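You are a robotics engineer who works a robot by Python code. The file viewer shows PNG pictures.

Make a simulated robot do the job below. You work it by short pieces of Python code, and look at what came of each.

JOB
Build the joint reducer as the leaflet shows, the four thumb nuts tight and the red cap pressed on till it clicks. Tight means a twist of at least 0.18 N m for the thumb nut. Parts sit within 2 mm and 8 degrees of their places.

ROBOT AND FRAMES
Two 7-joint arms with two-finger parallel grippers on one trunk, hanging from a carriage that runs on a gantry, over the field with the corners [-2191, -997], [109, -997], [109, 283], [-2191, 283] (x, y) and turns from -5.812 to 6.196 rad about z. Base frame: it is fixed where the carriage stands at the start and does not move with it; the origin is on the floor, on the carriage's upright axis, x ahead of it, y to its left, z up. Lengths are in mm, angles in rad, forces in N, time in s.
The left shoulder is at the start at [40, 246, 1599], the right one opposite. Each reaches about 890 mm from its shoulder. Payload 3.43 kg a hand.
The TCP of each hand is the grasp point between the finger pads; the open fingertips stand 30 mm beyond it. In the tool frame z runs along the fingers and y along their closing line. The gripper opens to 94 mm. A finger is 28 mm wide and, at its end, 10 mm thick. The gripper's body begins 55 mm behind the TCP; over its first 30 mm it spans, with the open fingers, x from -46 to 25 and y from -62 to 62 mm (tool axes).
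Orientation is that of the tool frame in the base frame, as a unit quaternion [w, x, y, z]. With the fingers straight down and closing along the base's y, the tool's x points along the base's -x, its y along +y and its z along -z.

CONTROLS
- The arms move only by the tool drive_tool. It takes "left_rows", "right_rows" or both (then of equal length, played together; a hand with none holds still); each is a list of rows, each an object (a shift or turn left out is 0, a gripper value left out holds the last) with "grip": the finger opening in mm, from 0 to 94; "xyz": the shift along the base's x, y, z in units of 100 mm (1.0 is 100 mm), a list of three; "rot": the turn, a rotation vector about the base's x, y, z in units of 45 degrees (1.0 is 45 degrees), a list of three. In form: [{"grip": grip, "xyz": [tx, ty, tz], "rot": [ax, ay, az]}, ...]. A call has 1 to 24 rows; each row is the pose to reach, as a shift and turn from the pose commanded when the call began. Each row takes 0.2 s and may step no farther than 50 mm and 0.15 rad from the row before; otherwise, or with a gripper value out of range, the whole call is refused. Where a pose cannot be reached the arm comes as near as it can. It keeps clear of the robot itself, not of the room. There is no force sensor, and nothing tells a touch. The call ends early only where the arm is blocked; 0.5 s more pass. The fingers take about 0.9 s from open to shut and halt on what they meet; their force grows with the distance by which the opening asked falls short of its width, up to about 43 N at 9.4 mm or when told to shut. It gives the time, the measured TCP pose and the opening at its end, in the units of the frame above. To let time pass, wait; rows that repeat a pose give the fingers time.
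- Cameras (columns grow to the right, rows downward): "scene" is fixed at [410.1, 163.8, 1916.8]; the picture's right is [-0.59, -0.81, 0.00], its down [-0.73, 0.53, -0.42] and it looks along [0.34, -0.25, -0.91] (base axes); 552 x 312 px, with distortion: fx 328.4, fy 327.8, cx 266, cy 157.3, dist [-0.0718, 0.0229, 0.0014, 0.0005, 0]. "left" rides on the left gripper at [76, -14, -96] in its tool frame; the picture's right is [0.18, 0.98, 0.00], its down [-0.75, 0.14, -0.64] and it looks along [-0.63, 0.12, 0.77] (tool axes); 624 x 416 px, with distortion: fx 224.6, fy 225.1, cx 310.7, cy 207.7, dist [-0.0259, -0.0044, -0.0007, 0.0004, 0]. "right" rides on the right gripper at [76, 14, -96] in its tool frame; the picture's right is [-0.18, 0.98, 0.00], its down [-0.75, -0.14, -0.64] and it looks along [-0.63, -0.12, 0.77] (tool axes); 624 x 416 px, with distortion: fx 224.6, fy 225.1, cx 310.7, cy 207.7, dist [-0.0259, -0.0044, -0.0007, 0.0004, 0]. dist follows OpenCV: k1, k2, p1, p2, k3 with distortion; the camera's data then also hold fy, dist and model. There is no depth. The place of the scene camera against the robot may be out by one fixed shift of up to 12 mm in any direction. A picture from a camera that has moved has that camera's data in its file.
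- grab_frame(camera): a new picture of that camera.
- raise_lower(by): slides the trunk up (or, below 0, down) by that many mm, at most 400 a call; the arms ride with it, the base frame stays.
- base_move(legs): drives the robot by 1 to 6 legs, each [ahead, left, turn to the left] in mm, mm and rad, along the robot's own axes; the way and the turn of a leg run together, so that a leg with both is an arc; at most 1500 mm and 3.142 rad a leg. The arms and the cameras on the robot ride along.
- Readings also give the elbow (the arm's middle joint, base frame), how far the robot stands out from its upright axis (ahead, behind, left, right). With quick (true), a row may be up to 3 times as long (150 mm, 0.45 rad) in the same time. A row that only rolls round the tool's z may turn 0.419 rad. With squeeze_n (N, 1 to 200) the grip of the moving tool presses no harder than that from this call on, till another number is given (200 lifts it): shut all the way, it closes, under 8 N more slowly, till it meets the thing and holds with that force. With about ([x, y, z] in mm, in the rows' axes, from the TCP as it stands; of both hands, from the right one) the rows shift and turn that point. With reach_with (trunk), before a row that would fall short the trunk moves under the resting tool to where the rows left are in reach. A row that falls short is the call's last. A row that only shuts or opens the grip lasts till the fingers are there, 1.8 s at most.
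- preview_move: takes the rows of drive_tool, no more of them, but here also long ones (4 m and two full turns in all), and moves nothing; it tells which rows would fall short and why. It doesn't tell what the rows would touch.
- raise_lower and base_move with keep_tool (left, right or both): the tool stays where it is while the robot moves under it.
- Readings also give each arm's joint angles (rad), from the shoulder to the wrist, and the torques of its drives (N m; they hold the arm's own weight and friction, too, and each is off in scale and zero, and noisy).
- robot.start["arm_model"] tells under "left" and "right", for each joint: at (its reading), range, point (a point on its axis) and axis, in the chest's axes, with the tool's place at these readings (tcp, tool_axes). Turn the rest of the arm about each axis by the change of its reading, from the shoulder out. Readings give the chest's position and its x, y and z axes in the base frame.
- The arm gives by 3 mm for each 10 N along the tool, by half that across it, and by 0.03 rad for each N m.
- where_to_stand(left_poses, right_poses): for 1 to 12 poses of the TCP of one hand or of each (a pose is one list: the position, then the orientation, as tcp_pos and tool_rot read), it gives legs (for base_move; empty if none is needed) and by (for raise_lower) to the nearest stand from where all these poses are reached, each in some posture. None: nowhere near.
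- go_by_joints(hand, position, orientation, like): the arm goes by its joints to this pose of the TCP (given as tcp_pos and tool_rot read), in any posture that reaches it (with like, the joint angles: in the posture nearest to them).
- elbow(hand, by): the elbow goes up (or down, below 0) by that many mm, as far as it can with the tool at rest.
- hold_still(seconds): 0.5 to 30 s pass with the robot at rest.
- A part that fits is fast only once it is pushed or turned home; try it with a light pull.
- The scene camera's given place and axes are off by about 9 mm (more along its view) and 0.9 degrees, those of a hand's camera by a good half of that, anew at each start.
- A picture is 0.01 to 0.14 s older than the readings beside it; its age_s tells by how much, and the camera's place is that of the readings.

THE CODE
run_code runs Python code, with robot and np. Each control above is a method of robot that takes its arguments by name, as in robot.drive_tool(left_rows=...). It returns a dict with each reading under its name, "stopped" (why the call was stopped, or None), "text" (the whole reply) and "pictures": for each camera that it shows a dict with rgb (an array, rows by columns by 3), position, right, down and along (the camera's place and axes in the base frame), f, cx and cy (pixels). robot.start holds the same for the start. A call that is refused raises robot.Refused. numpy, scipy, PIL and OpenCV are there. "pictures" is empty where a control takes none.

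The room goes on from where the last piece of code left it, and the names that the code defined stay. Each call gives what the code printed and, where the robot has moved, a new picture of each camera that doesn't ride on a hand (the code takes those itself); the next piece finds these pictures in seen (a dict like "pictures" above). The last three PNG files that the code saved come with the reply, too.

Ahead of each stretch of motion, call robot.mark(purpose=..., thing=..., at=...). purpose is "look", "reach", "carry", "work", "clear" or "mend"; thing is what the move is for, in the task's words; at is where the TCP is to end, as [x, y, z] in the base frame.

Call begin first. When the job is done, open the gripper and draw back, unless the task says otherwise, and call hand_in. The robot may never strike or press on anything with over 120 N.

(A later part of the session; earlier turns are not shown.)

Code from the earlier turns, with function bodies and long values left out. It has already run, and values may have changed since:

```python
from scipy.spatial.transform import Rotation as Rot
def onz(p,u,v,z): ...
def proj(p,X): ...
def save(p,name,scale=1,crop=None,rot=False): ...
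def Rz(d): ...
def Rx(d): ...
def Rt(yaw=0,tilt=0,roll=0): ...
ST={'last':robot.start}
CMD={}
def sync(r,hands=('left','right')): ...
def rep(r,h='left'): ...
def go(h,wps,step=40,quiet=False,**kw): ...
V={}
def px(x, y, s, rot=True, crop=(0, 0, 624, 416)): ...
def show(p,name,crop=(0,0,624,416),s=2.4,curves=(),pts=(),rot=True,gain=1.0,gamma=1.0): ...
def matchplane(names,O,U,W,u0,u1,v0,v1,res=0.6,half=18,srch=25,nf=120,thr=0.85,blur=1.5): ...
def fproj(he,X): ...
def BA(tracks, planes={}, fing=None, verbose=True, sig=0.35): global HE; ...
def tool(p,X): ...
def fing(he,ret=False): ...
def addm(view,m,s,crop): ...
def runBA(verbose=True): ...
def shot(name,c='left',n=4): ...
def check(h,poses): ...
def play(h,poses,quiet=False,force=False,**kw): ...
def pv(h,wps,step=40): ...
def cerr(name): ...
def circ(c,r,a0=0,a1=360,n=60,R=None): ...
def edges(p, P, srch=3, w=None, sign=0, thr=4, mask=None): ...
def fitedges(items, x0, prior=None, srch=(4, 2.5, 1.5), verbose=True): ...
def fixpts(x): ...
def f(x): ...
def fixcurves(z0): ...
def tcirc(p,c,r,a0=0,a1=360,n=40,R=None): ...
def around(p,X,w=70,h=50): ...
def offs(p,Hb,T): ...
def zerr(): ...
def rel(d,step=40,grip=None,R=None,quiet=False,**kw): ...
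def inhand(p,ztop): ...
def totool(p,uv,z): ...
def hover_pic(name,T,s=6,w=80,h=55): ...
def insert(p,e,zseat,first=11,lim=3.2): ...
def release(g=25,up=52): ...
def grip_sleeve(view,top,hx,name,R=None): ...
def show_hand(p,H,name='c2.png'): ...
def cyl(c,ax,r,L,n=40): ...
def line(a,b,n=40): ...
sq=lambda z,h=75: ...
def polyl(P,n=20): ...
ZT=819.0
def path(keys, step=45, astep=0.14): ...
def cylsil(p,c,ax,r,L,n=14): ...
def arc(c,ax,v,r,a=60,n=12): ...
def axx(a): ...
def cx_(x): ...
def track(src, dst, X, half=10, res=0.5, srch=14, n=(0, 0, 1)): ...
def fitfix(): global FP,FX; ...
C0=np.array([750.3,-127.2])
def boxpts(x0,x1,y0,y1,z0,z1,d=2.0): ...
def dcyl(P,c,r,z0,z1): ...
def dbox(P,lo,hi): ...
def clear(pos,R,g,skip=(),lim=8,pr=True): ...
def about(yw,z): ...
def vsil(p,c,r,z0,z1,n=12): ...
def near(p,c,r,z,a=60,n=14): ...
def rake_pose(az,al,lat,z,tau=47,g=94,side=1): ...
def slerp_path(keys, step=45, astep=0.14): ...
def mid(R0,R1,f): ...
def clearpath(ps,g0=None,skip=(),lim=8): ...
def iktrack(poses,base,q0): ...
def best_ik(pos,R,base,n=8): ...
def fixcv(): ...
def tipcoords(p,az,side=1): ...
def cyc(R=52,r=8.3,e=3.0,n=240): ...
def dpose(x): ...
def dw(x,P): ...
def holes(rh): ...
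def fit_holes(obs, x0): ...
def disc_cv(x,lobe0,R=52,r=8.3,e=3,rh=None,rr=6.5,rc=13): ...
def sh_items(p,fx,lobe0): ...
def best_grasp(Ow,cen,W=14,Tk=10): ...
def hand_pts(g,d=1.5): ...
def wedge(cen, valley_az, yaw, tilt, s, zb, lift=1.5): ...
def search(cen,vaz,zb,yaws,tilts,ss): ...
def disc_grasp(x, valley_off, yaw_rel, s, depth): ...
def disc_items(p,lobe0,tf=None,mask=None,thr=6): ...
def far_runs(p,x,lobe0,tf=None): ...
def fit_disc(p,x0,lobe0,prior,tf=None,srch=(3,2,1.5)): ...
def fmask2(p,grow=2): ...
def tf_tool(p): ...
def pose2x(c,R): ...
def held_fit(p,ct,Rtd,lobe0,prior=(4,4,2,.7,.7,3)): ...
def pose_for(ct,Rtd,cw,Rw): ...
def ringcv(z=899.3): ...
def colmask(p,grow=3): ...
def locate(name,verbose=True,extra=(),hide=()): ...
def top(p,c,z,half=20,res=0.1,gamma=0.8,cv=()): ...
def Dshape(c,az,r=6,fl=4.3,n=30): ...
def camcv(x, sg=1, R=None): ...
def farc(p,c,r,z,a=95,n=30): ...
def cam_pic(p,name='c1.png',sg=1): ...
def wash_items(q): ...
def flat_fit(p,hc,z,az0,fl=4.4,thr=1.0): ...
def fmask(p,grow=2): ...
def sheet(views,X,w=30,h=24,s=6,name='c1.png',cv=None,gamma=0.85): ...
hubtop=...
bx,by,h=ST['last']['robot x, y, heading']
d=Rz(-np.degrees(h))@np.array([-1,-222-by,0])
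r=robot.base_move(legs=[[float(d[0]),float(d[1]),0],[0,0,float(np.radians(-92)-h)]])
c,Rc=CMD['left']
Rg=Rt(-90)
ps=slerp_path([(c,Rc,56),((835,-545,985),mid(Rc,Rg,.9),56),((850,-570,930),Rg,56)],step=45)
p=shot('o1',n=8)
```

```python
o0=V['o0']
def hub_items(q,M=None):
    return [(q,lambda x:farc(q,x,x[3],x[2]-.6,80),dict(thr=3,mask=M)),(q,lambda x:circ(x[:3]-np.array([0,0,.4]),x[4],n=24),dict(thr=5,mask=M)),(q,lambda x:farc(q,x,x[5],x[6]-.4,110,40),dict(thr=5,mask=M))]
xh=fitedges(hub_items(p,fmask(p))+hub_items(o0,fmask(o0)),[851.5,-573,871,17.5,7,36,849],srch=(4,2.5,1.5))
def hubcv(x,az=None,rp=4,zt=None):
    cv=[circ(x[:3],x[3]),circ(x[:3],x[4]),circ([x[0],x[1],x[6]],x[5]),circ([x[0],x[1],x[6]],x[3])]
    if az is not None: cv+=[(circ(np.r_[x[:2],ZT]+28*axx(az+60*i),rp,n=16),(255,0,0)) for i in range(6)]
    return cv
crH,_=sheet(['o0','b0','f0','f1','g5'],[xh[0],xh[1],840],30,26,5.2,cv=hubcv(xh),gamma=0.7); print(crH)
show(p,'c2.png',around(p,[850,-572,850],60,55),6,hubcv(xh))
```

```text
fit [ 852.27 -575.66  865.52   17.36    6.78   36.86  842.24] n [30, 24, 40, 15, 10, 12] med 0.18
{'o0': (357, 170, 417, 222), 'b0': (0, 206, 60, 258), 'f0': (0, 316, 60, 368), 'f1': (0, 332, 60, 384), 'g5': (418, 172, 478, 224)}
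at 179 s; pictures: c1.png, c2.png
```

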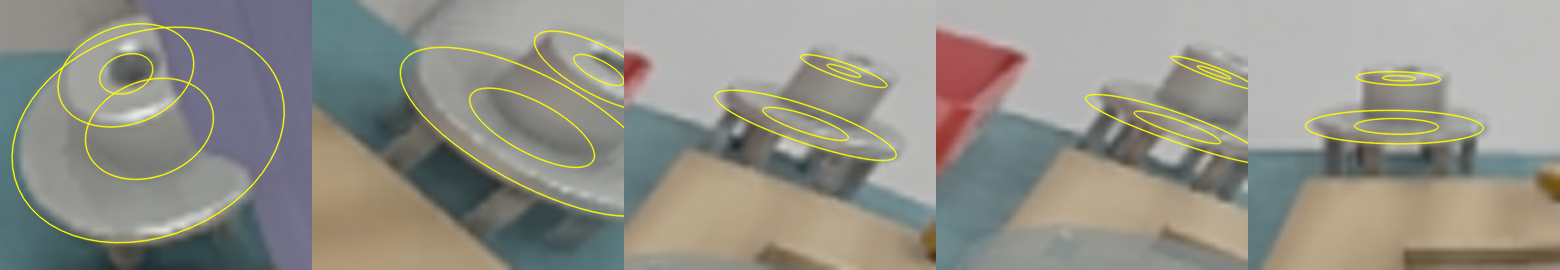

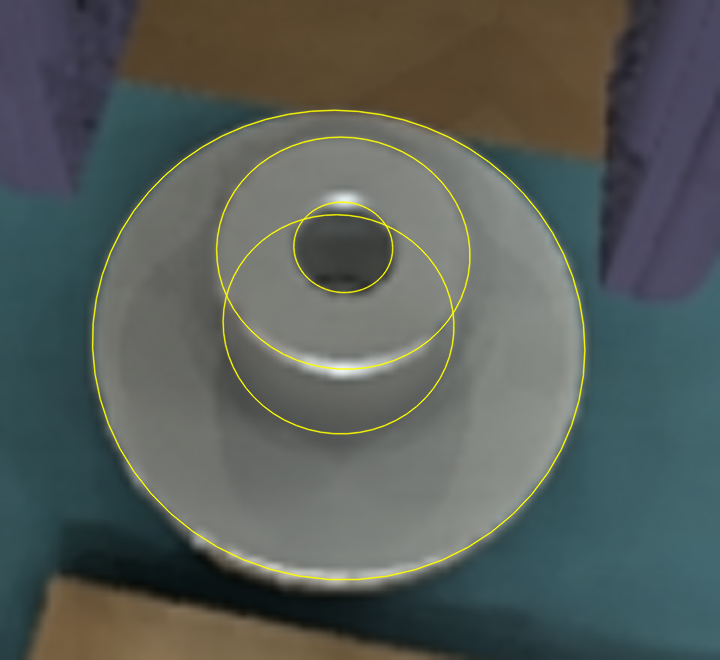

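```python
xh=fitedges(hub_items(p,fmask(p)),[851.6,-573,871,17,6.6,35.5,846],prior=[9,9,.01,9,9,9,.01],srch=(4,2.5,1.5))
Rg=Rt(-58,20); tH=np.array([xh[0],xh[1],855.0])-Rg@np.array([0,0.35,30]); print(tH)
c,Rc=CMD['left']
ps=slerp_path([(c,Rc,56),(tH+Rg@[0,0,-30]-cerr('o1'),Rg,52)],step=30)
play('left',ps)
p=shot('o2',n=8)
x2=fitedges(hub_items(p,fmask(p)),xh,prior=[9,9,3,.01,.01,.01,3],srch=(5,3,1.5))
show(p,'c1.png',around(p,[xh[0],xh[1],845],70,62),8,hubcv(x2,2),gamma=0.75); print(around(p,[xh[0],xh[1],845],70,62))
```

```text
fit [ 852.11 -573.71  871.     16.2     6.9    36.26  846.  ] n [30, 19, 40] med 0.15
[ 846.37887314 -565.18962897  883.19077862]
t 180.4 tcp [839.1, -557.2, 910.1] err [-0.3 -0.7  1.3] roterr [-0.18 -0.2  -0.22] gap 52.1 q [ 0.42  1.61 -1.26  1.34 -0.42  0.05  2.03] chest [105.0, -223.9, 1370.5] stopped None
fit [ 849.65 -574.02  872.37   16.2     6.9    36.26  848.41] n [20, 18, 26] med 0.29
(236, 83, 376, 207)
at 180 s; pictures: scene, c1.png
```

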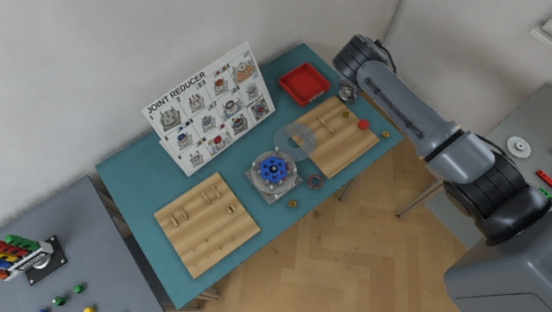

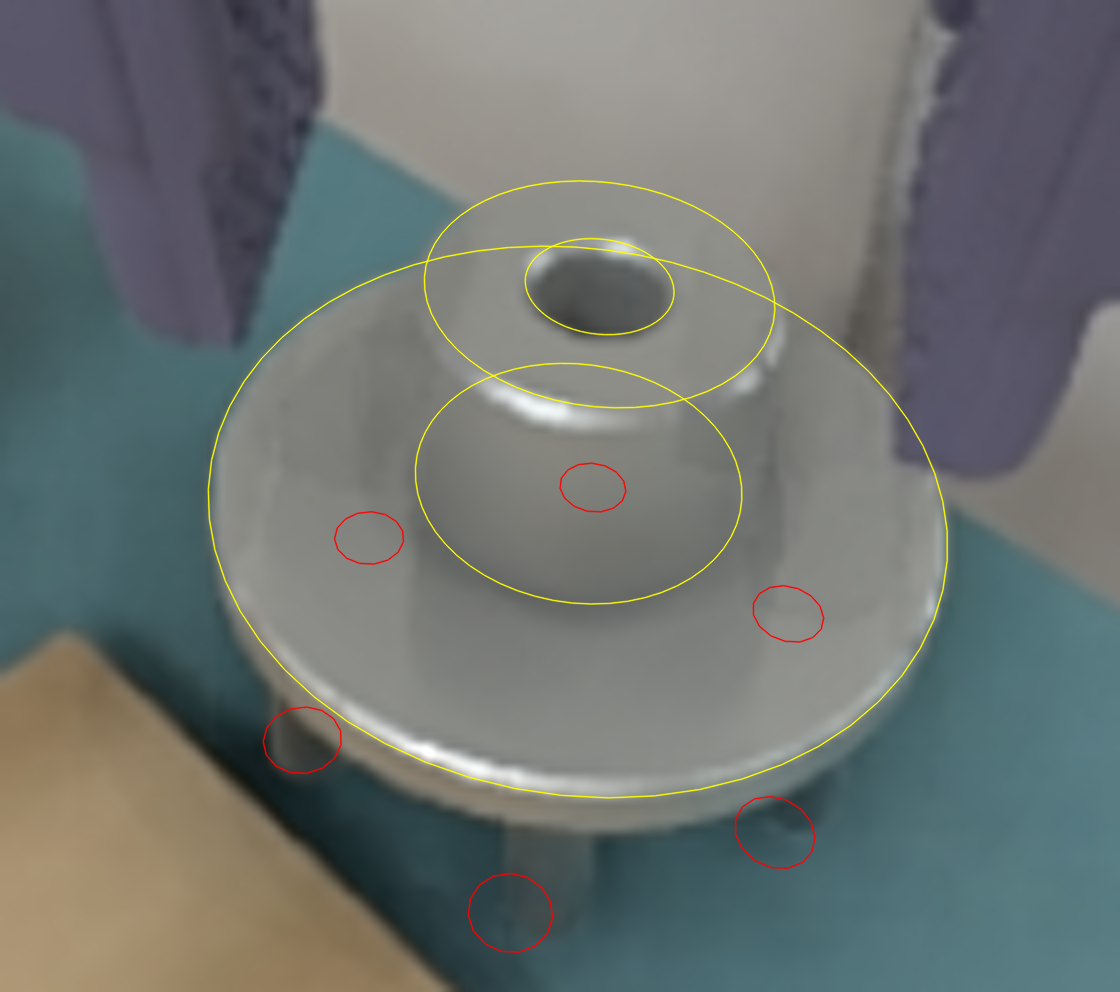

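```python
import inspect
print(CMD['left'])
print(ST['last']['text'])
p=shot('o3',n=3)
print(V['o3'].keys())
show(V['o3'],'a.png',None,2) if False else None
```

```text
[array([ 839.35487398, -556.53848124,  908.77989069]), array([[-4.97961222e-01,  8.48048096e-01,  1.81243063e-01],
       [ 7.96904538e-01,  5.29919264e-01, -2.90049531e-01],
       [-3.42020143e-01, -1.86271028e-17, -9.39692621e-01]])]
clock: 180.4
left_tcp_pos: [839.1, -557.2, 910.1]
left_tool_rot: [0.154, 0.479, 0.86, -0.085]
left_finger_gap: 52.1
left_joint angles: [0.419, 1.607, -1.262, 1.339, -0.424, 0.052, 2.032]
left_joint torques: [6.62, 18.52, 7.72, -3.53, 0.61, -0.08, -0.06]
left_elbow: [686.6, -298.7, 1360.1]
right_tcp_pos: [-137.2, -677.7, 884.7]
right_tool_rot: [0.0, 0.719, 0.695, 0.0]
right_finger_gap: 94.1
right_joint angles: [0.093, 0.005, -0.065, 1.672, 0.056, -1.765, 0.01]
right_joint torques: [12.84, 0.5, -1.17, 9.22, -0.03, -0.08, 0.14]
right_elbow: [-144.7, -320.6, 1035.2]
left joints allow a turn about the tool's z of: [5.061, -0.873]
trunk travel left (down, up): [-523.0, 258.0]
robot x, y, heading: [104.8, -223.0, -1.601]
stands out: [508.0, 94.0, 790.0, 304.0]
chest position: [105.0, -223.9, 1370.5]
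chest axes: [[-0.0327, -0.9995, 0.0001], [0.9995, -0.0327, 0.0], [0.0, 0.0001, 1.0]]
dict_keys(['position', 'right', 'down', 'along', 'f', 'cx', 'cy', 'fy', 'dist', 'model', 'age_s', 'rgb', 'tcp', 'R', 'cmd', 'q', 'gap', 'chest', 'cam', 'pos0', 'Rc0', 'Rm', 'tm', 'd', 'Rt', 'tt'])
at 180 s; pictures: none, as the robot has not moved
```

```python
p=V['o3']
show(p,'a.png',s=2)
show(p,'b.png',crop=(236,83,376,207),s=8,gamma=0.8)
```

```text
at 180 s; pictures: a.png, b.png
```

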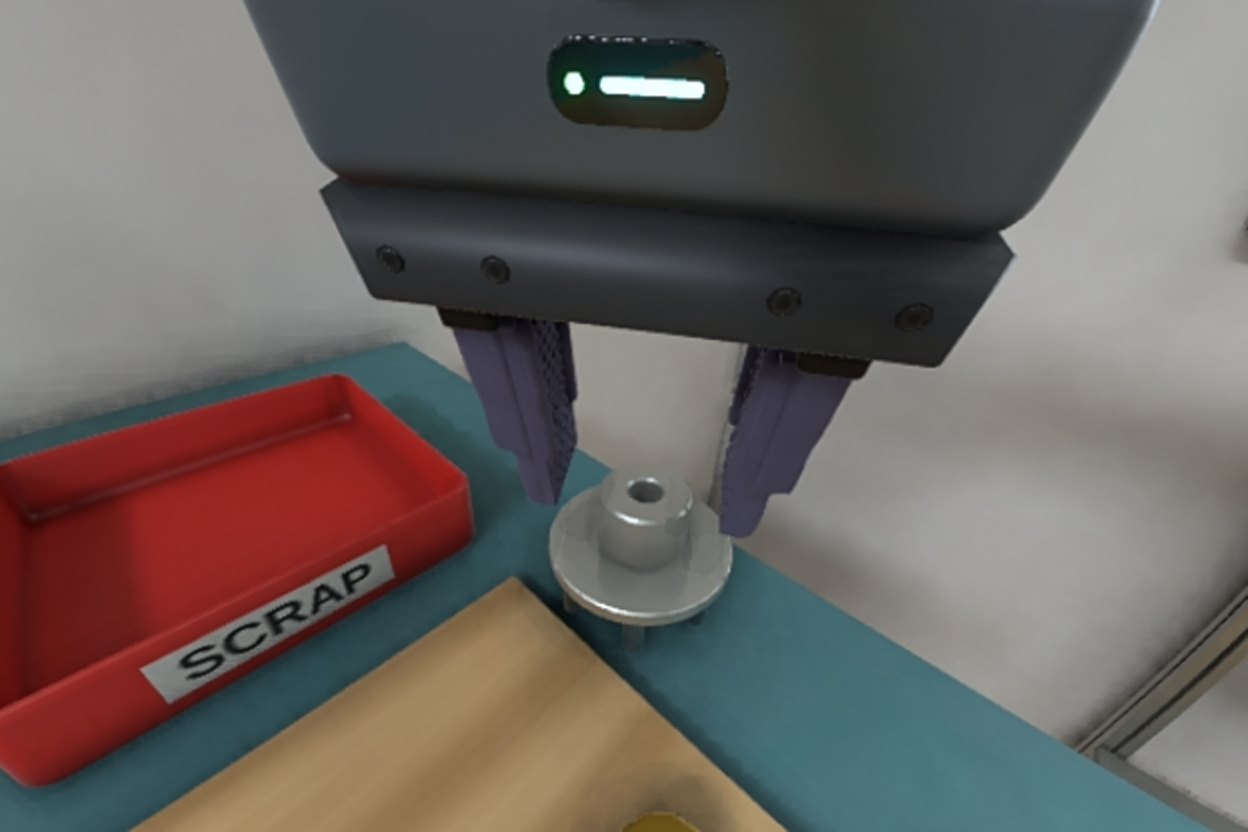

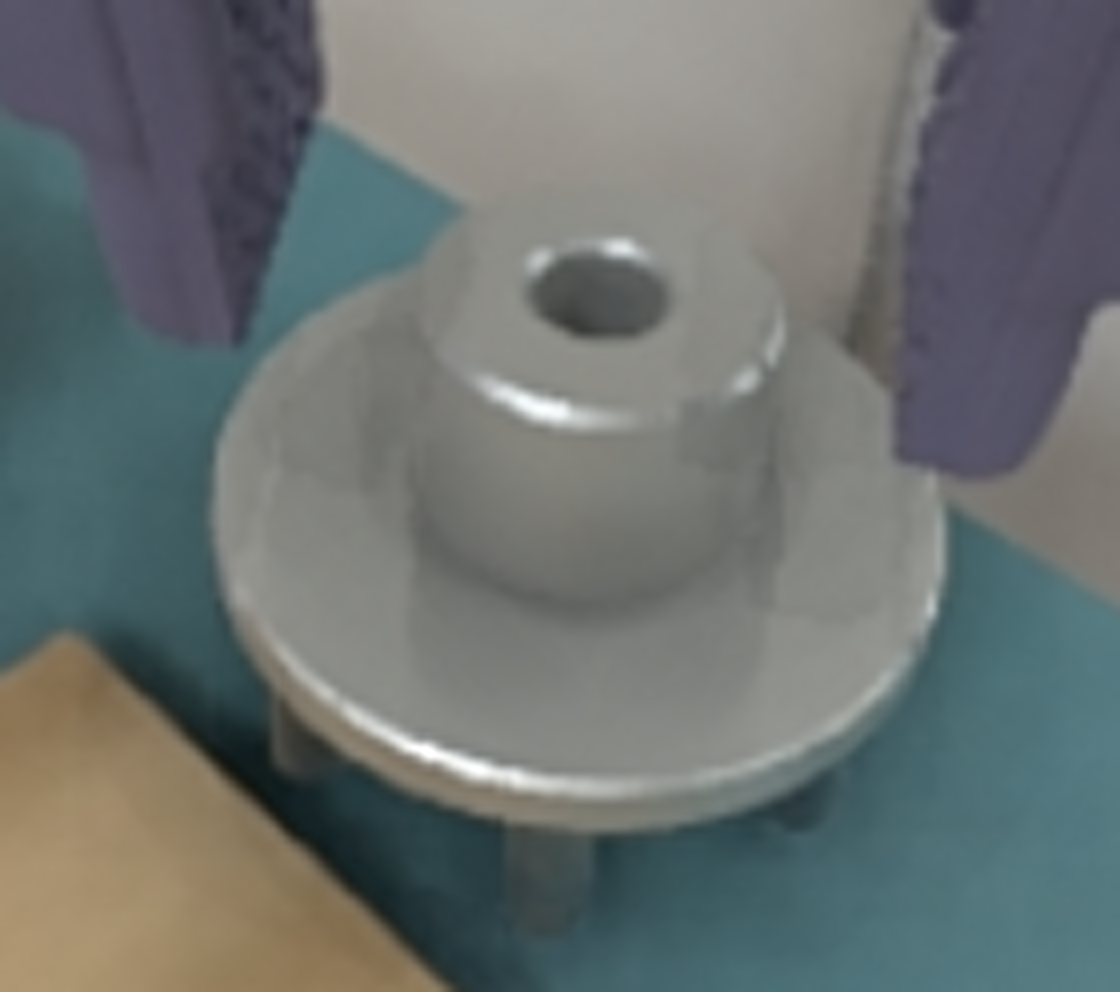

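```python
p=V['o3']; cr=(236,83,376,207)
M=fmask(p)
# hand-picked points
def P(x,y): return np.array(px(x,y,8,True,cr))
flange=[(215,520),(228,430),(275,350),(340,298),(400,268),(945,540),(938,480),(850,345)]
flangeNear=[(420,748),(520,778),(600,787),(700,778),(800,740),(880,672),(300,665),(350,710)]
bossNear=[(440,355),(500,395),(560,415),(620,420),(700,405),(750,378),(780,330)]
bossSil=[(418,300),(415,400),(412,470),(786,330),(778,430),(772,500)]
bossFoot=[(450,555),(520,592),(600,605),(680,588),(740,550)]
from scipy.optimize import least_squares
def dist(p,curve,uv):
    q=proj(p,curve); out=[]
    for u in uv:
        d=np.linalg.norm(q-u,axis=1); i=int(np.argmin(d)); i=min(max(i,1),len(q)-2); t=q[i+1]-q[i-1]; t/=np.linalg.norm(t)
        out.append((u-q[i])@np.array([-t[1],t[0]]))
    return np.array(out)
def f(x):
    cx,cy,zt,rb,rf,zf=x
    o=[dist(p,circ([cx,cy,zf-.3],rf,n=720),[P(*a) for a in flange]),
       dist(p,circ([cx,cy,zf-.3],rf-.5,n=720),[P(*a) for a in flangeNear]),
       dist(p,circ([cx,cy,zt-.4],rb-.5,n=720),[P(*a) for a in bossNear]),
       dist(p,circ([cx,cy,zf],rb,n=720),[P(*a) for a in bossFoot]),
       proj(p,np.array([[cx,cy,zt]]))[0]-P(598,285),
       [(zf-847)*0.5]]
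    return np.concatenate(o)
so=least_squares(f,[849.65,-574,872,17,36,847]); print(np.round(so.x,2),np.round(so.fun,2))
cx,cy,zt,rb,rf,zf=so.x
for nm,a in [('near',(545,915)),('left',(303,762)),('right',(800,810))]:
    X=onz(p,*P(*a),819.5); d=X[:2]-np.array([cx,cy]); print(nm,np.round(X,1),np.linalg.norm(d),np.degrees(np.arctan2(d[1],d[0])))
x3=np.array([cx,cy,zt,rb,6.9,rf,zf])
show(p,'b.png',crop=cr,s=8,gamma=0.8,curves=hubcv(x3,9))
```

```text
[ 850.88 -575.9   870.11   17.65   36.47  847.  ] [-0.03 -0.61 -0.41 -0.29  0.03  0.01  0.28  0.73  0.35  0.31  0.38  0.3
 -0.18 -0.93 -0.13  0.32  0.65  0.21  0.13 -0.06 -0.3  -0.12  0.   -0.13
 -0.41 -0.33 -0.33  0.58 -0.23 -0.42 -0.  ]
near [ 832.  -552.1  819.5] 30.363300162861606 128.3617622518163
left [ 860.5 -547.3  819.5] 30.15103787289155 71.49625958598126
right [ 821.  -578.5  819.5] 29.946782834766257 -175.06769431529932
at 180 s; pictures: b.png
```

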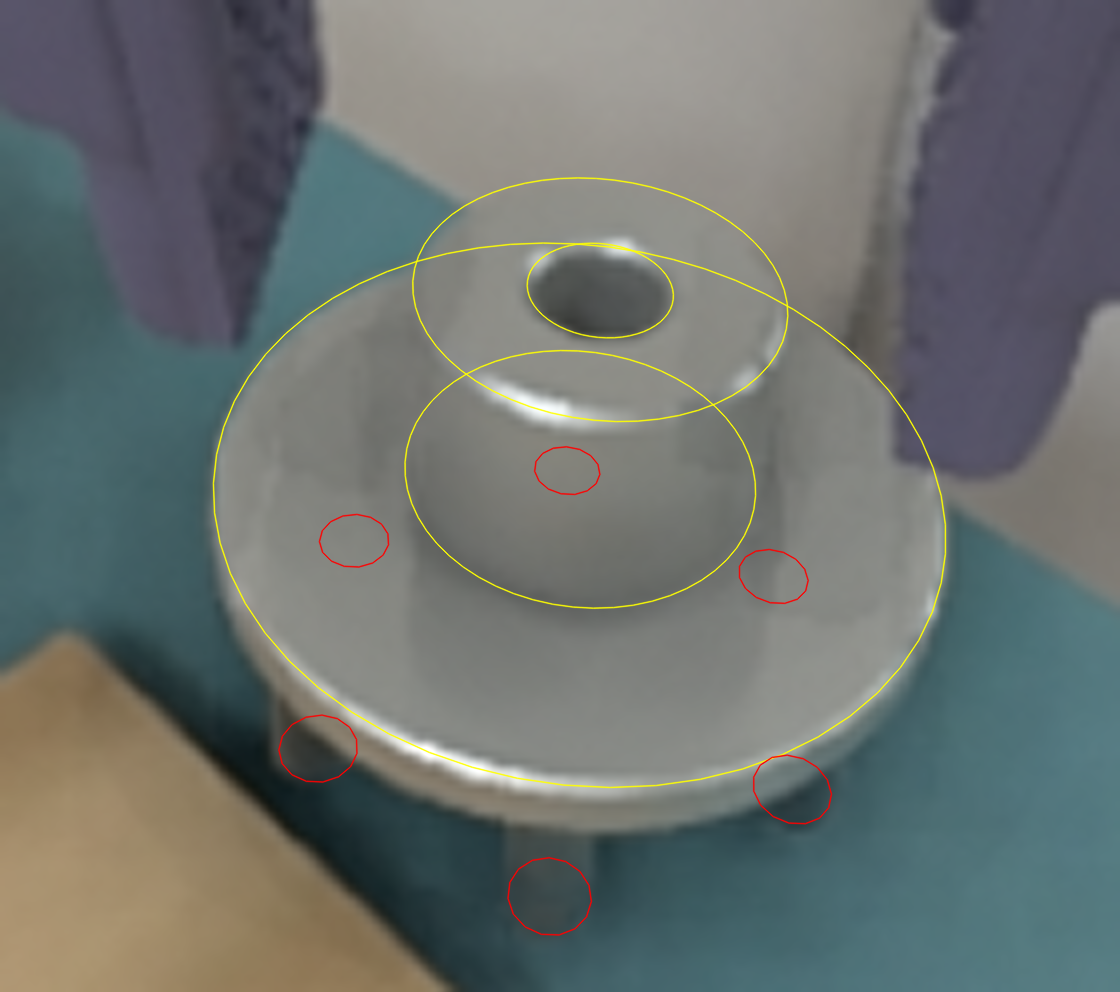

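```python
p=V['o3']
ax_=np.array([x3[0],x3[1],855.5])
loc=p['Rt'].T@(ax_-p['tt']); print('axis pt in tool',loc)
Rg=CMD['left'][1]
tgt=CMD['left'][0]+Rg@(loc-np.array([0,0.35,29.6]))
print(tgt,tH)
robot.mark(purpose='reach',thing='output hub',at=[float(v) for v in tgt])
go('left',[(tgt,Rg,52,16)])
p=shot('o4',n=3)
show(p,'b.png',crop=(216,63,396,227),s=6,gamma=0.8,curves=hubcv(x3,9))
print(zerr())
```

```text
axis pt in tool [-2.1793849  -0.31369976 59.25550828]
[ 845.25212897 -567.22851653  881.65822193] [ 846.37887314 -565.18962897  883.19077862]
t 181.2 tcp [846.1, -569.2, 882.2] err [ 0.8 -2.   0.5] roterr [-0.07 -0.01 -0.24] gap 52.1 q [ 0.42  1.51 -1.25  1.21 -0.44  0.07  1.99] chest [105.0, -223.8, 1370.6] stopped None
0.5417780718152017
at 181 s; pictures: scene, b.png
```

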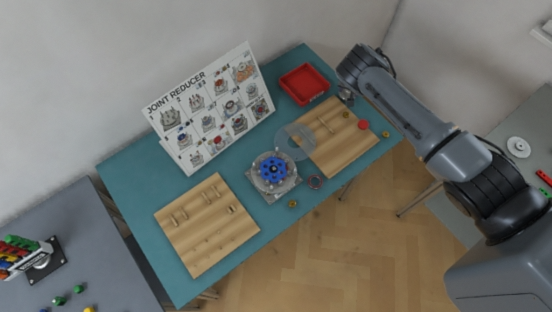

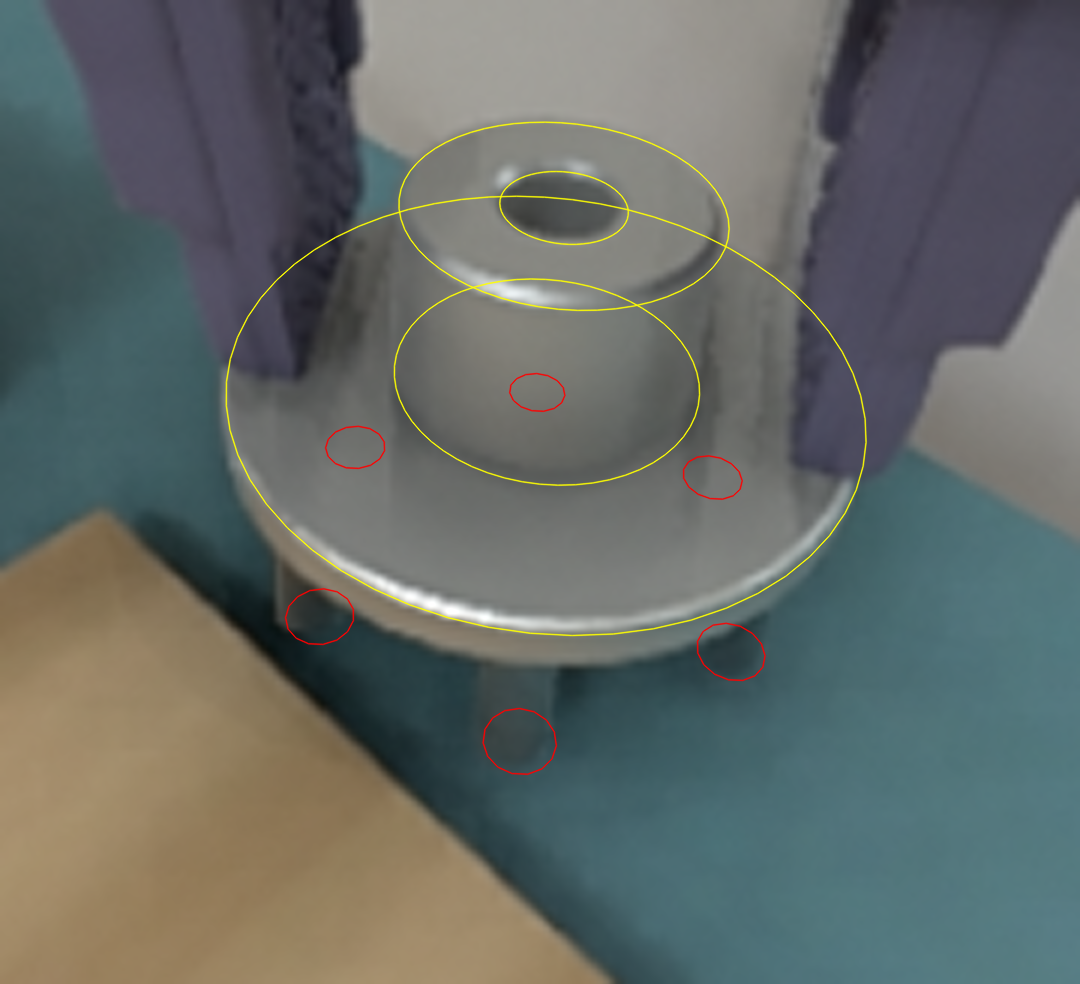

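```python
go('left',[(CMD['left'][0],None,0)])
p=shot('o5',n=3)
show(p,'b.png',crop=(216,63,396,227),s=6,gamma=0.8,curves=hubcv(x3,9))
```

```text
t 182.2 tcp [844.7, -569.4, 881.5] err [-0.6 -2.2 -0.2] roterr [-0.07 -0.01 -0.24] gap 33.9 q [ 0.42  1.51 -1.25  1.21 -0.43  0.07  1.99] chest [104.0, -224.5, 1370.8] stopped None
at 182 s; pictures: scene, b.png
```

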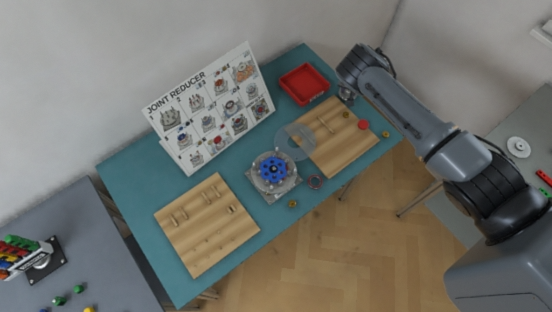

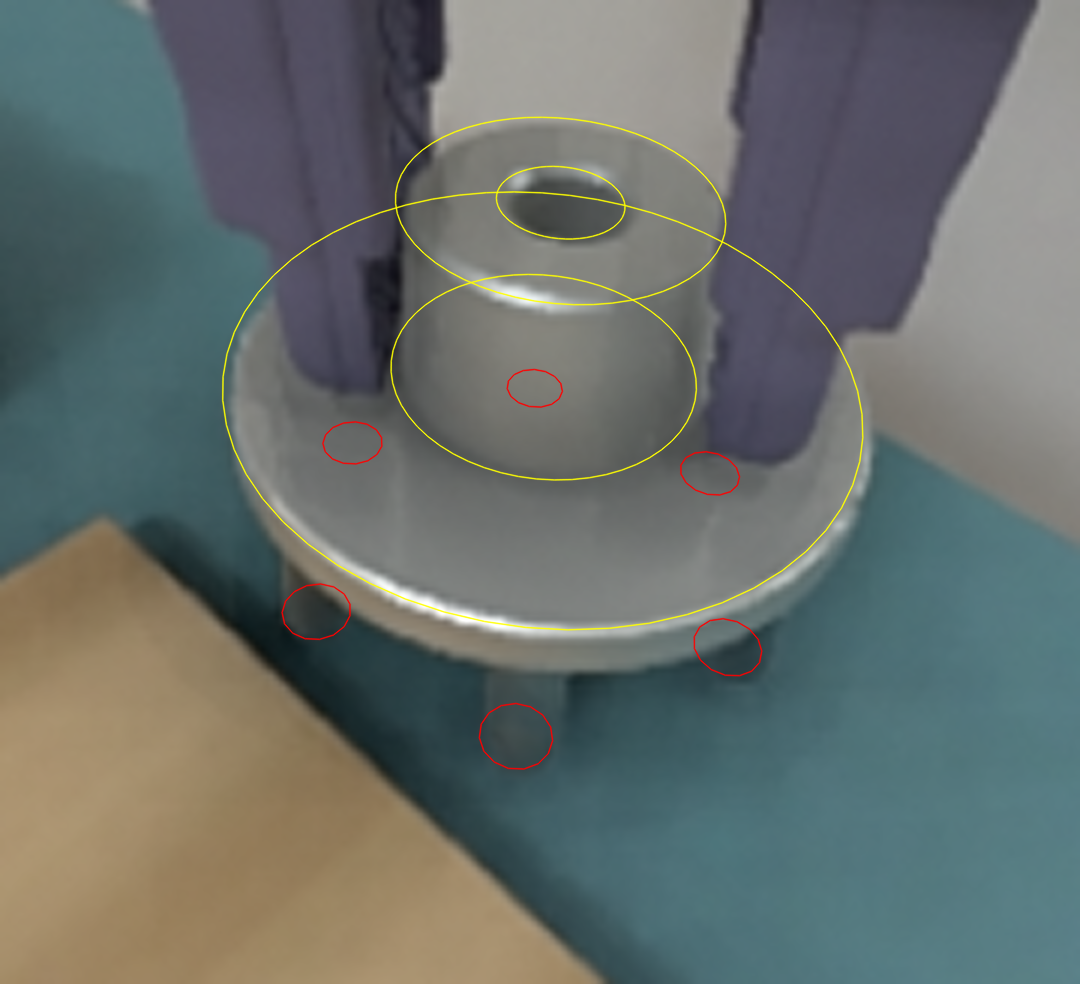

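```python
p=V['o5']
# hub in tool frame (approx.): flange-top centre
cw=np.array([x3[0],x3[1],x3[6]])-0.9*p['Rt'][:,1]*0+np.array([0,0,0])
ct=p['Rt'].T@(cw-p['tt']); print(ct); ct[1]=0.35
Rtd=p['Rt'].T@Rz(8.7)      # hub frame (x through a pin) in the tool frame
HUB=dict(ct=ct,R=Rtd)
tgtp,Rp=pose_for(ct,Rtd,[*C0,906+28],Rz(-30))
print(tgtp,Rot.from_matrix(Rp@Rt(-96.7,20).T).as_rotvec()*57.3)
c0=CMD['left'][0].copy(); R0=CMD['left'][1]
keys=[(c0,R0,None),(c0+[0,2,35],R0,None),(np.array([825,-470,980]),mid(R0,Rp,.25),None),(np.array([775,-240,1012]),mid(R0,Rp,.85),None),(tgtp+[0,-8,34],Rp,None),(tgtp+[0,0,12],Rp,None)]
ps=slerp_path(keys,step=42)+[(tgtp,Rp,None)]
for q in ps: print(np.round(q[0]))
print(check('left',ps))
```

```text
[ 2.83757245  1.48616786 36.28025964]
[ 751.12870846 -117.44727699  969.05180727] [-0.06265446  0.02462987 -0.14496134]
[ 845. -564.  923.]
[ 839. -536.  952.]
[ 832. -500.  970.]
[ 823. -462.  982.]
[ 815. -422.  991.]
[ 806. -383.  999.]
[ 797. -343. 1005.]
[ 789. -303. 1009.]
[ 780. -263. 1012.]
[ 771. -222. 1012.]
[ 762. -182. 1011.]
[ 753. -142. 1007.]
[ 751. -117.  981.]
[ 751. -117.  969.]
True
at 182 s; pictures: scene
```

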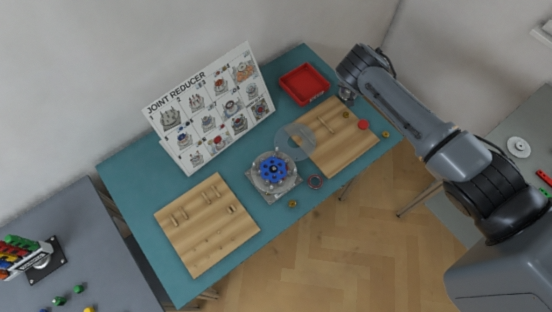

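```python
robot.mark(purpose='carry',thing='output hub',at=[float(tgtp[0]),float(tgtp[1]),939.0])
play('left',ps)
p=shot('o6',n=4)
show(p,'a.png',s=2)
hc=tool(p,ct)
locate('o6',hide=[circ(hc,40),circ(hc-[0,0,28],34)])
hc=tool(p,ct); print(hc)
show(p,'b.png',crop=(176,43,436,267),s=4.5,gamma=0.8,curves=fixcv()+[(circ(hc,36.5),(0,255,255))]+[(circ(hc-[0,0,28]+28*axx(30+60*i),4),(255,0,0)) for i in range(6)])
```

```text
t 185.6 tcp [752.1, -118.7, 968.3] err [ 1.  -1.3 -0.8] roterr [ 0.   -0.04  0.18] gap 33.9 q [ 0.92  2.3  -2.56  1.67  0.24  0.52  1.  ] chest [103.6, -224.6, 1370.6] stopped None
locate o6 [ 0.47 -1.13 -0.87] n [86, 11] med 0.13 true tcp [ 752.51 -119.57  967.41] cmd err [ 1.38 -2.12 -1.64]
[ 751.71400721 -129.34593616  932.36786861]
at 186 s; pictures: scene, a.png, b.png
```

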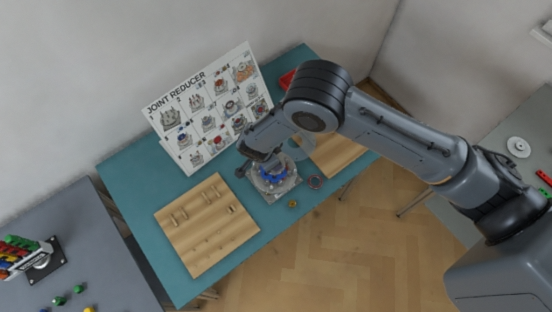

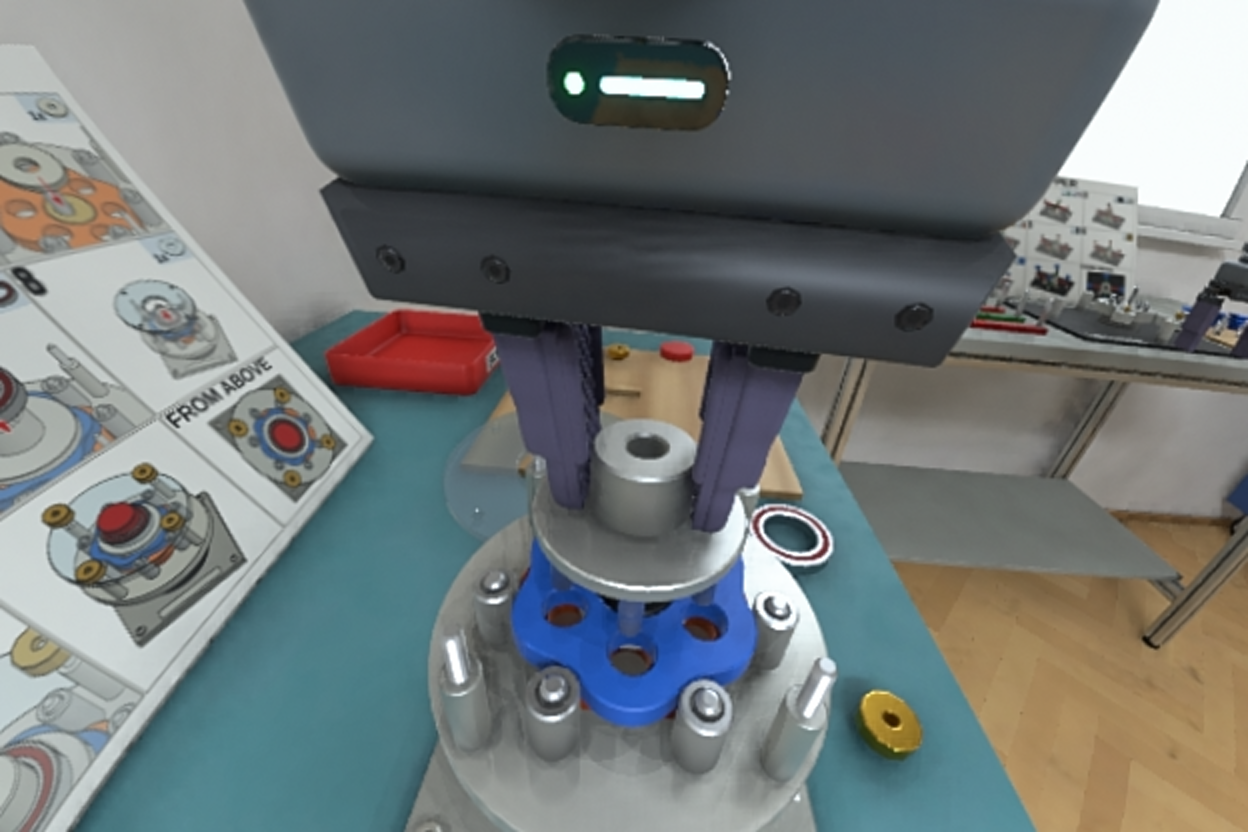

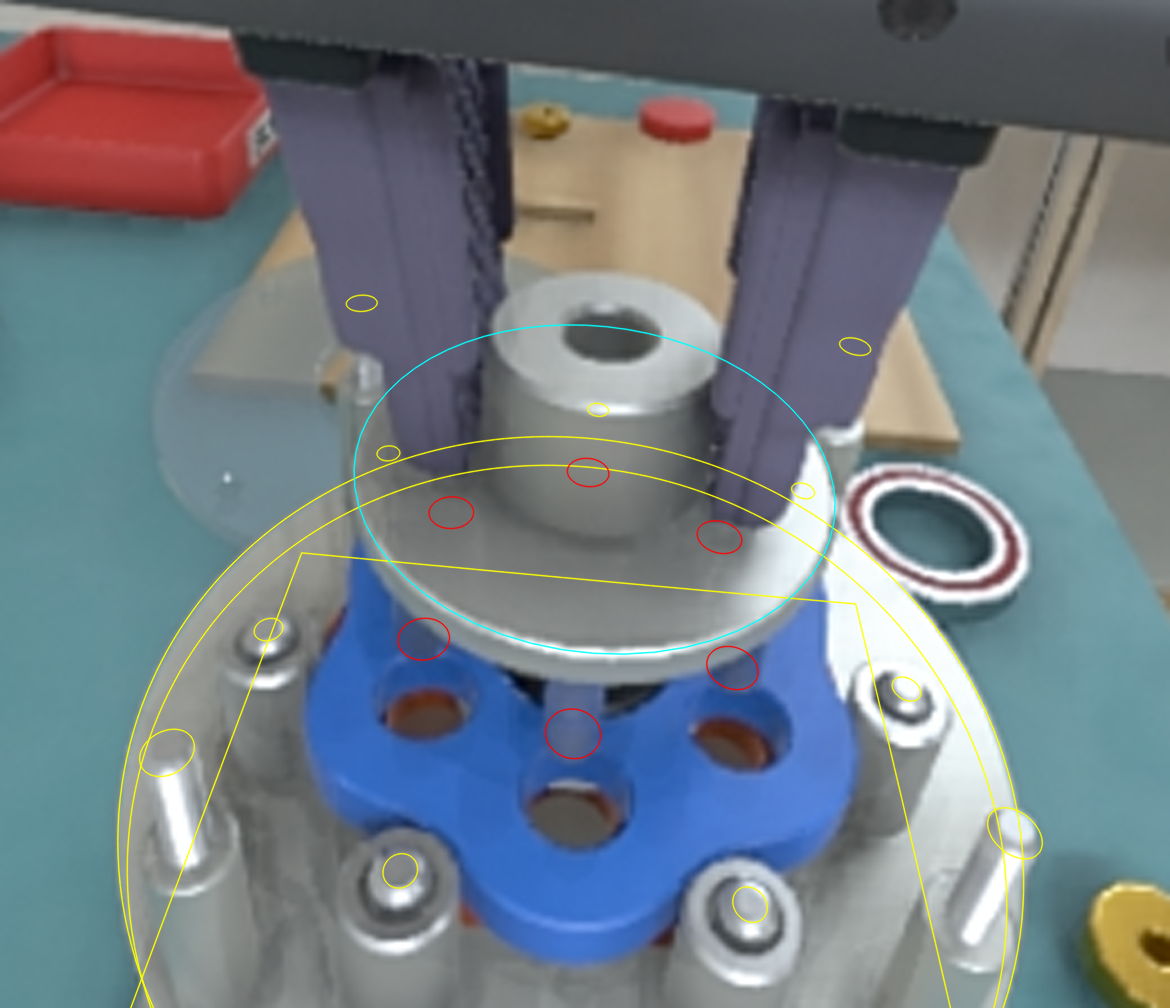

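```python
p=V['o6']; M=fmask(p)
def hubframe(p,x):
    # x: centre shift (world), rotation vector (deg)
    return tool(p,ct)+x[:3], Rot.from_rotvec(np.radians(x[3:6])).as_matrix()@p['Rt']@Rtd
def hc_(x,z,r,a0,a1,n=30,off=(0,0)):
    c,R=hubframe(p,x); a=np.radians(np.linspace(a0,a1,n)); return c+(np.c_[off[0]+r*np.cos(a),off[1]+r*np.sin(a),np.full(n,z)])@R.T
# hub frame x is at world az -30; camera is at world az ~88 -> hub az 118
def pinsil(x,az,z0,z1,side,r=4):
    c,R=hubframe(p,x); pc=c+R@(28*axx(az)); d=pc-p['position']; n=np.cross(R[:,2],d); n/=np.linalg.norm(n)
    return pc+side*r*n+np.linspace(z0,z1,10)[:,None]*R[:,2]
items=[(p,lambda x:hc_(x,-5.2,x[6],118-70,118+70,40),dict(thr=6,mask=M)),
       (p,lambda x:hc_(x,-1,x[6],118-100,118-80,6),dict(thr=6,mask=M)),
       (p,lambda x:hc_(x,-1,x[6],118+80,118+100,6),dict(thr=6,mask=M)),
       (p,lambda x:hc_(x,x[7]-.4,17.3,298-55,298+55,20),dict(thr=6,mask=M)),
       (p,lambda x:hc_(x,x[7]-.3,6.8,118-80,118+80,16),dict(thr=6,mask=M)),
       (p,lambda x:pinsil(x,120,-19,-26,1),dict(thr=3)),(p,lambda x:pinsil(x,120,-19,-26,-1),dict(thr=3))]
xf=fitedges(items,[0,0,0,0,0,0,36.5,23.1],prior=[1,1,1,1,1,5,.5,.7],srch=(2,1.5))
c,R=hubframe(p,xf); print(c, np.degrees(np.arctan2(R[1,0],R[0,0])), R[:,2])
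cv=[it[1](xf) for it in items]+[(circ([750.2,-123.8,898]+28*axx(29.75+60*i),7.6),(0,255,255)) for i in range(6)]+[(hc_(xf,-28,4,0,360,off=28*axx(60*i)[:2]),(255,0,0)) for i in range(6)]
show(p,'b.png',crop=(230,45,390,215),s=6.5,gamma=0.8,curves=cv)
show(p,'a.png',crop=(230,45,390,215),s=6.5,gamma=0.8)
```

```text
fit [-0.16  0.19 -0.48 -0.33  0.41 -1.68 36.26 23.65] n [37, 4, 6, 20, 16, 10, 10] med 0.15
[ 751.55126656 -129.15704329  931.88544878] -31.498845190195308 [0.00717281 0.00631387 0.99995434]
at 186 s; pictures: b.png, a.png
```

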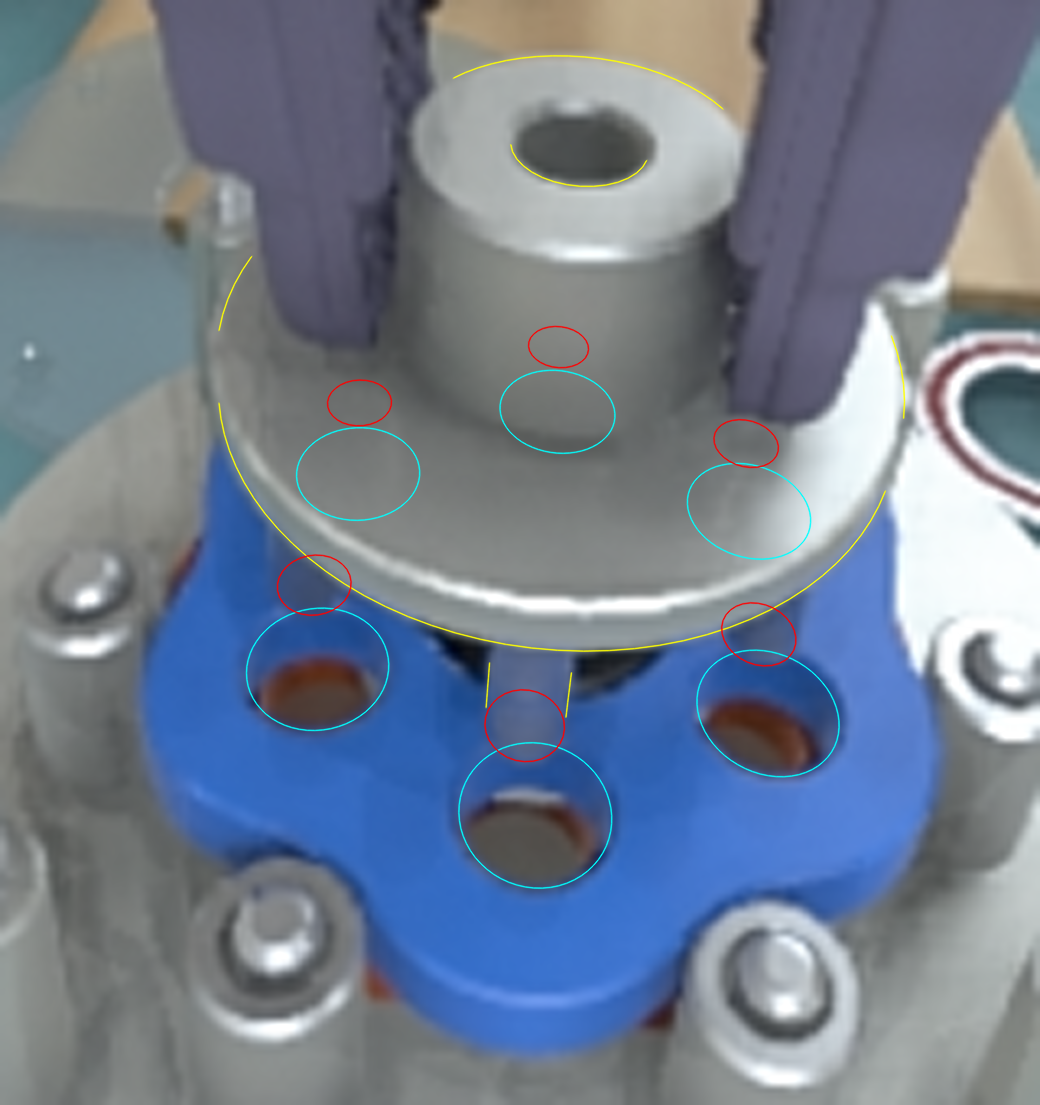

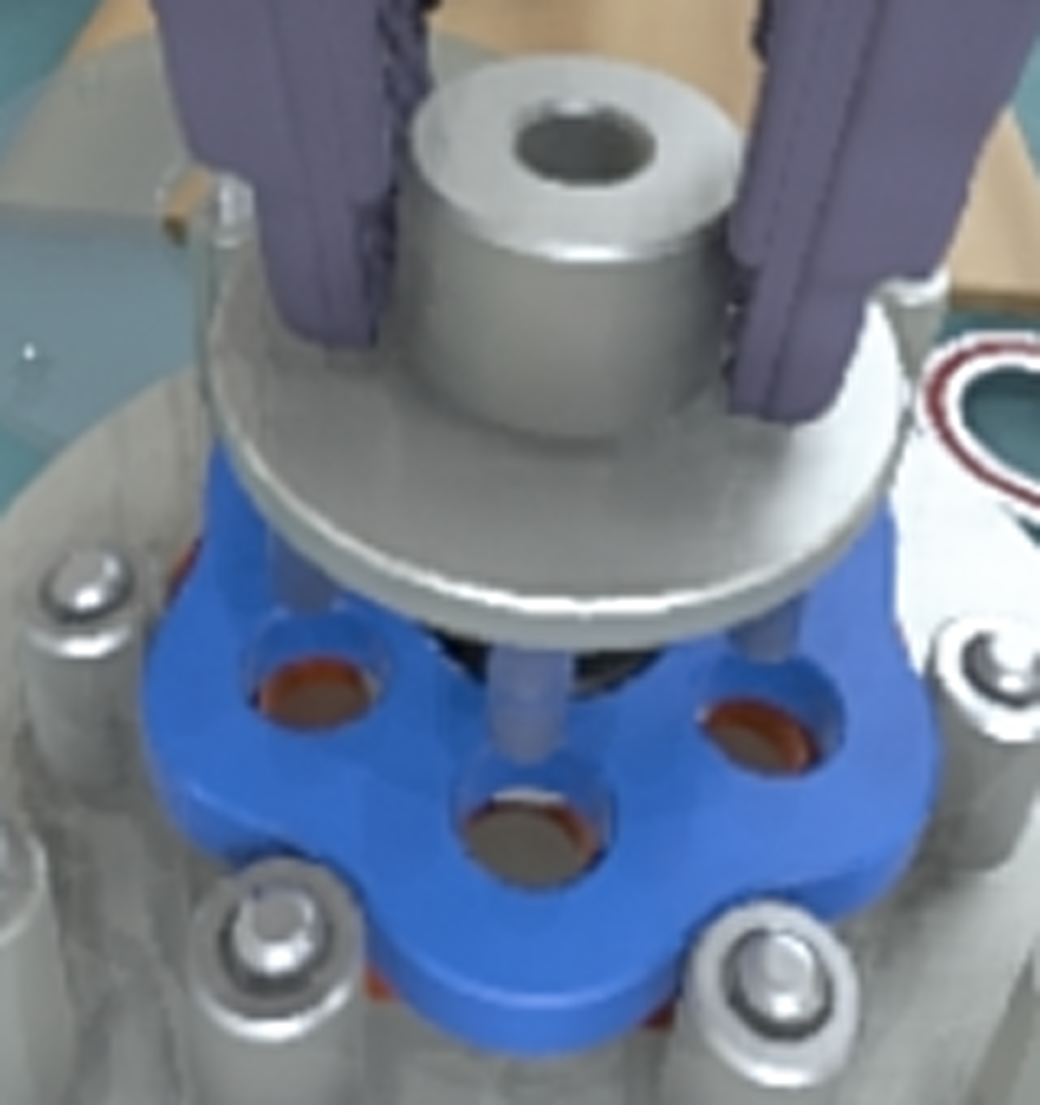

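```python
p=V['o6']
c,R=hubframe(p,xf)
ct=p['Rt'].T@(c-p['tt']); Rtd=p['Rt'].T@Rot.from_rotvec(0.5*np.cross(R[:,2],[0,0,1])).as_matrix()@R; HUB=dict(ct=ct,R=Rtd); print(ct)
tg,Rp=pose_for(ct,Rtd,[750.3,-126.2,928.5],Rz(-30.5))
Rerr=p['Rt']@p['cmd'][1].T
e=cerr('o6')
go('left',[(tg-e,Rerr.T@Rp,None,5)])
def hubview(name,fit=False):
    p=shot(name,n=4); hc=tool(p,ct)
    locate(name,hide=[circ(hc,41),circ(hc-[0,0,28],34)])
    hc=tool(p,ct); R=p['Rt']@Rtd; print('hub',np.round(hc,2),round(np.degrees(np.arctan2(R[1,0],R[0,0])),2),np.round(R[:,2],3))
    cv=[(circ([750.2,-123.8,898]+28*axx(29.75+60*i),7.6),(0,255,255)) for i in (0,1,2)]+[(circ(hc+R@(28*axx(60*i)-[0,0,28]),4),(255,0,0)) for i in (1,2,3)]+[circ(hc-[0,0,5.2],36.26)]
    show(p,'b.png',crop=(230,45,390,215),s=6.5,gamma=0.8,curves=cv)
    show(p,'a.png',crop=(230,45,390,215),s=6.5,gamma=0.8)
    return hc
hubview('o7')
```

```text
[ 3.16182593  0.16651472 36.6753378 ]
t 186.2 tcp [751.0, -116.7, 964.7] err [ 1.4 -2.1 -1. ] roterr [-0.26  0.23 -0.  ] gap 33.9 q [ 0.96  2.32 -2.56  1.67  0.2   0.52  0.98] chest [103.2, -224.0, 1369.0] stopped None
locate o7 [ 0.22  0.85 -0.77] n [82, 14] med 0.13 true tcp [ 750.76 -115.12  964.22] cmd err [ 1.18 -0.53 -1.48]
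hub [ 749.95 -124.73  928.69] -30.69 [0.003 0.003 1.   ]
at 186 s; pictures: scene, b.png, a.png
```

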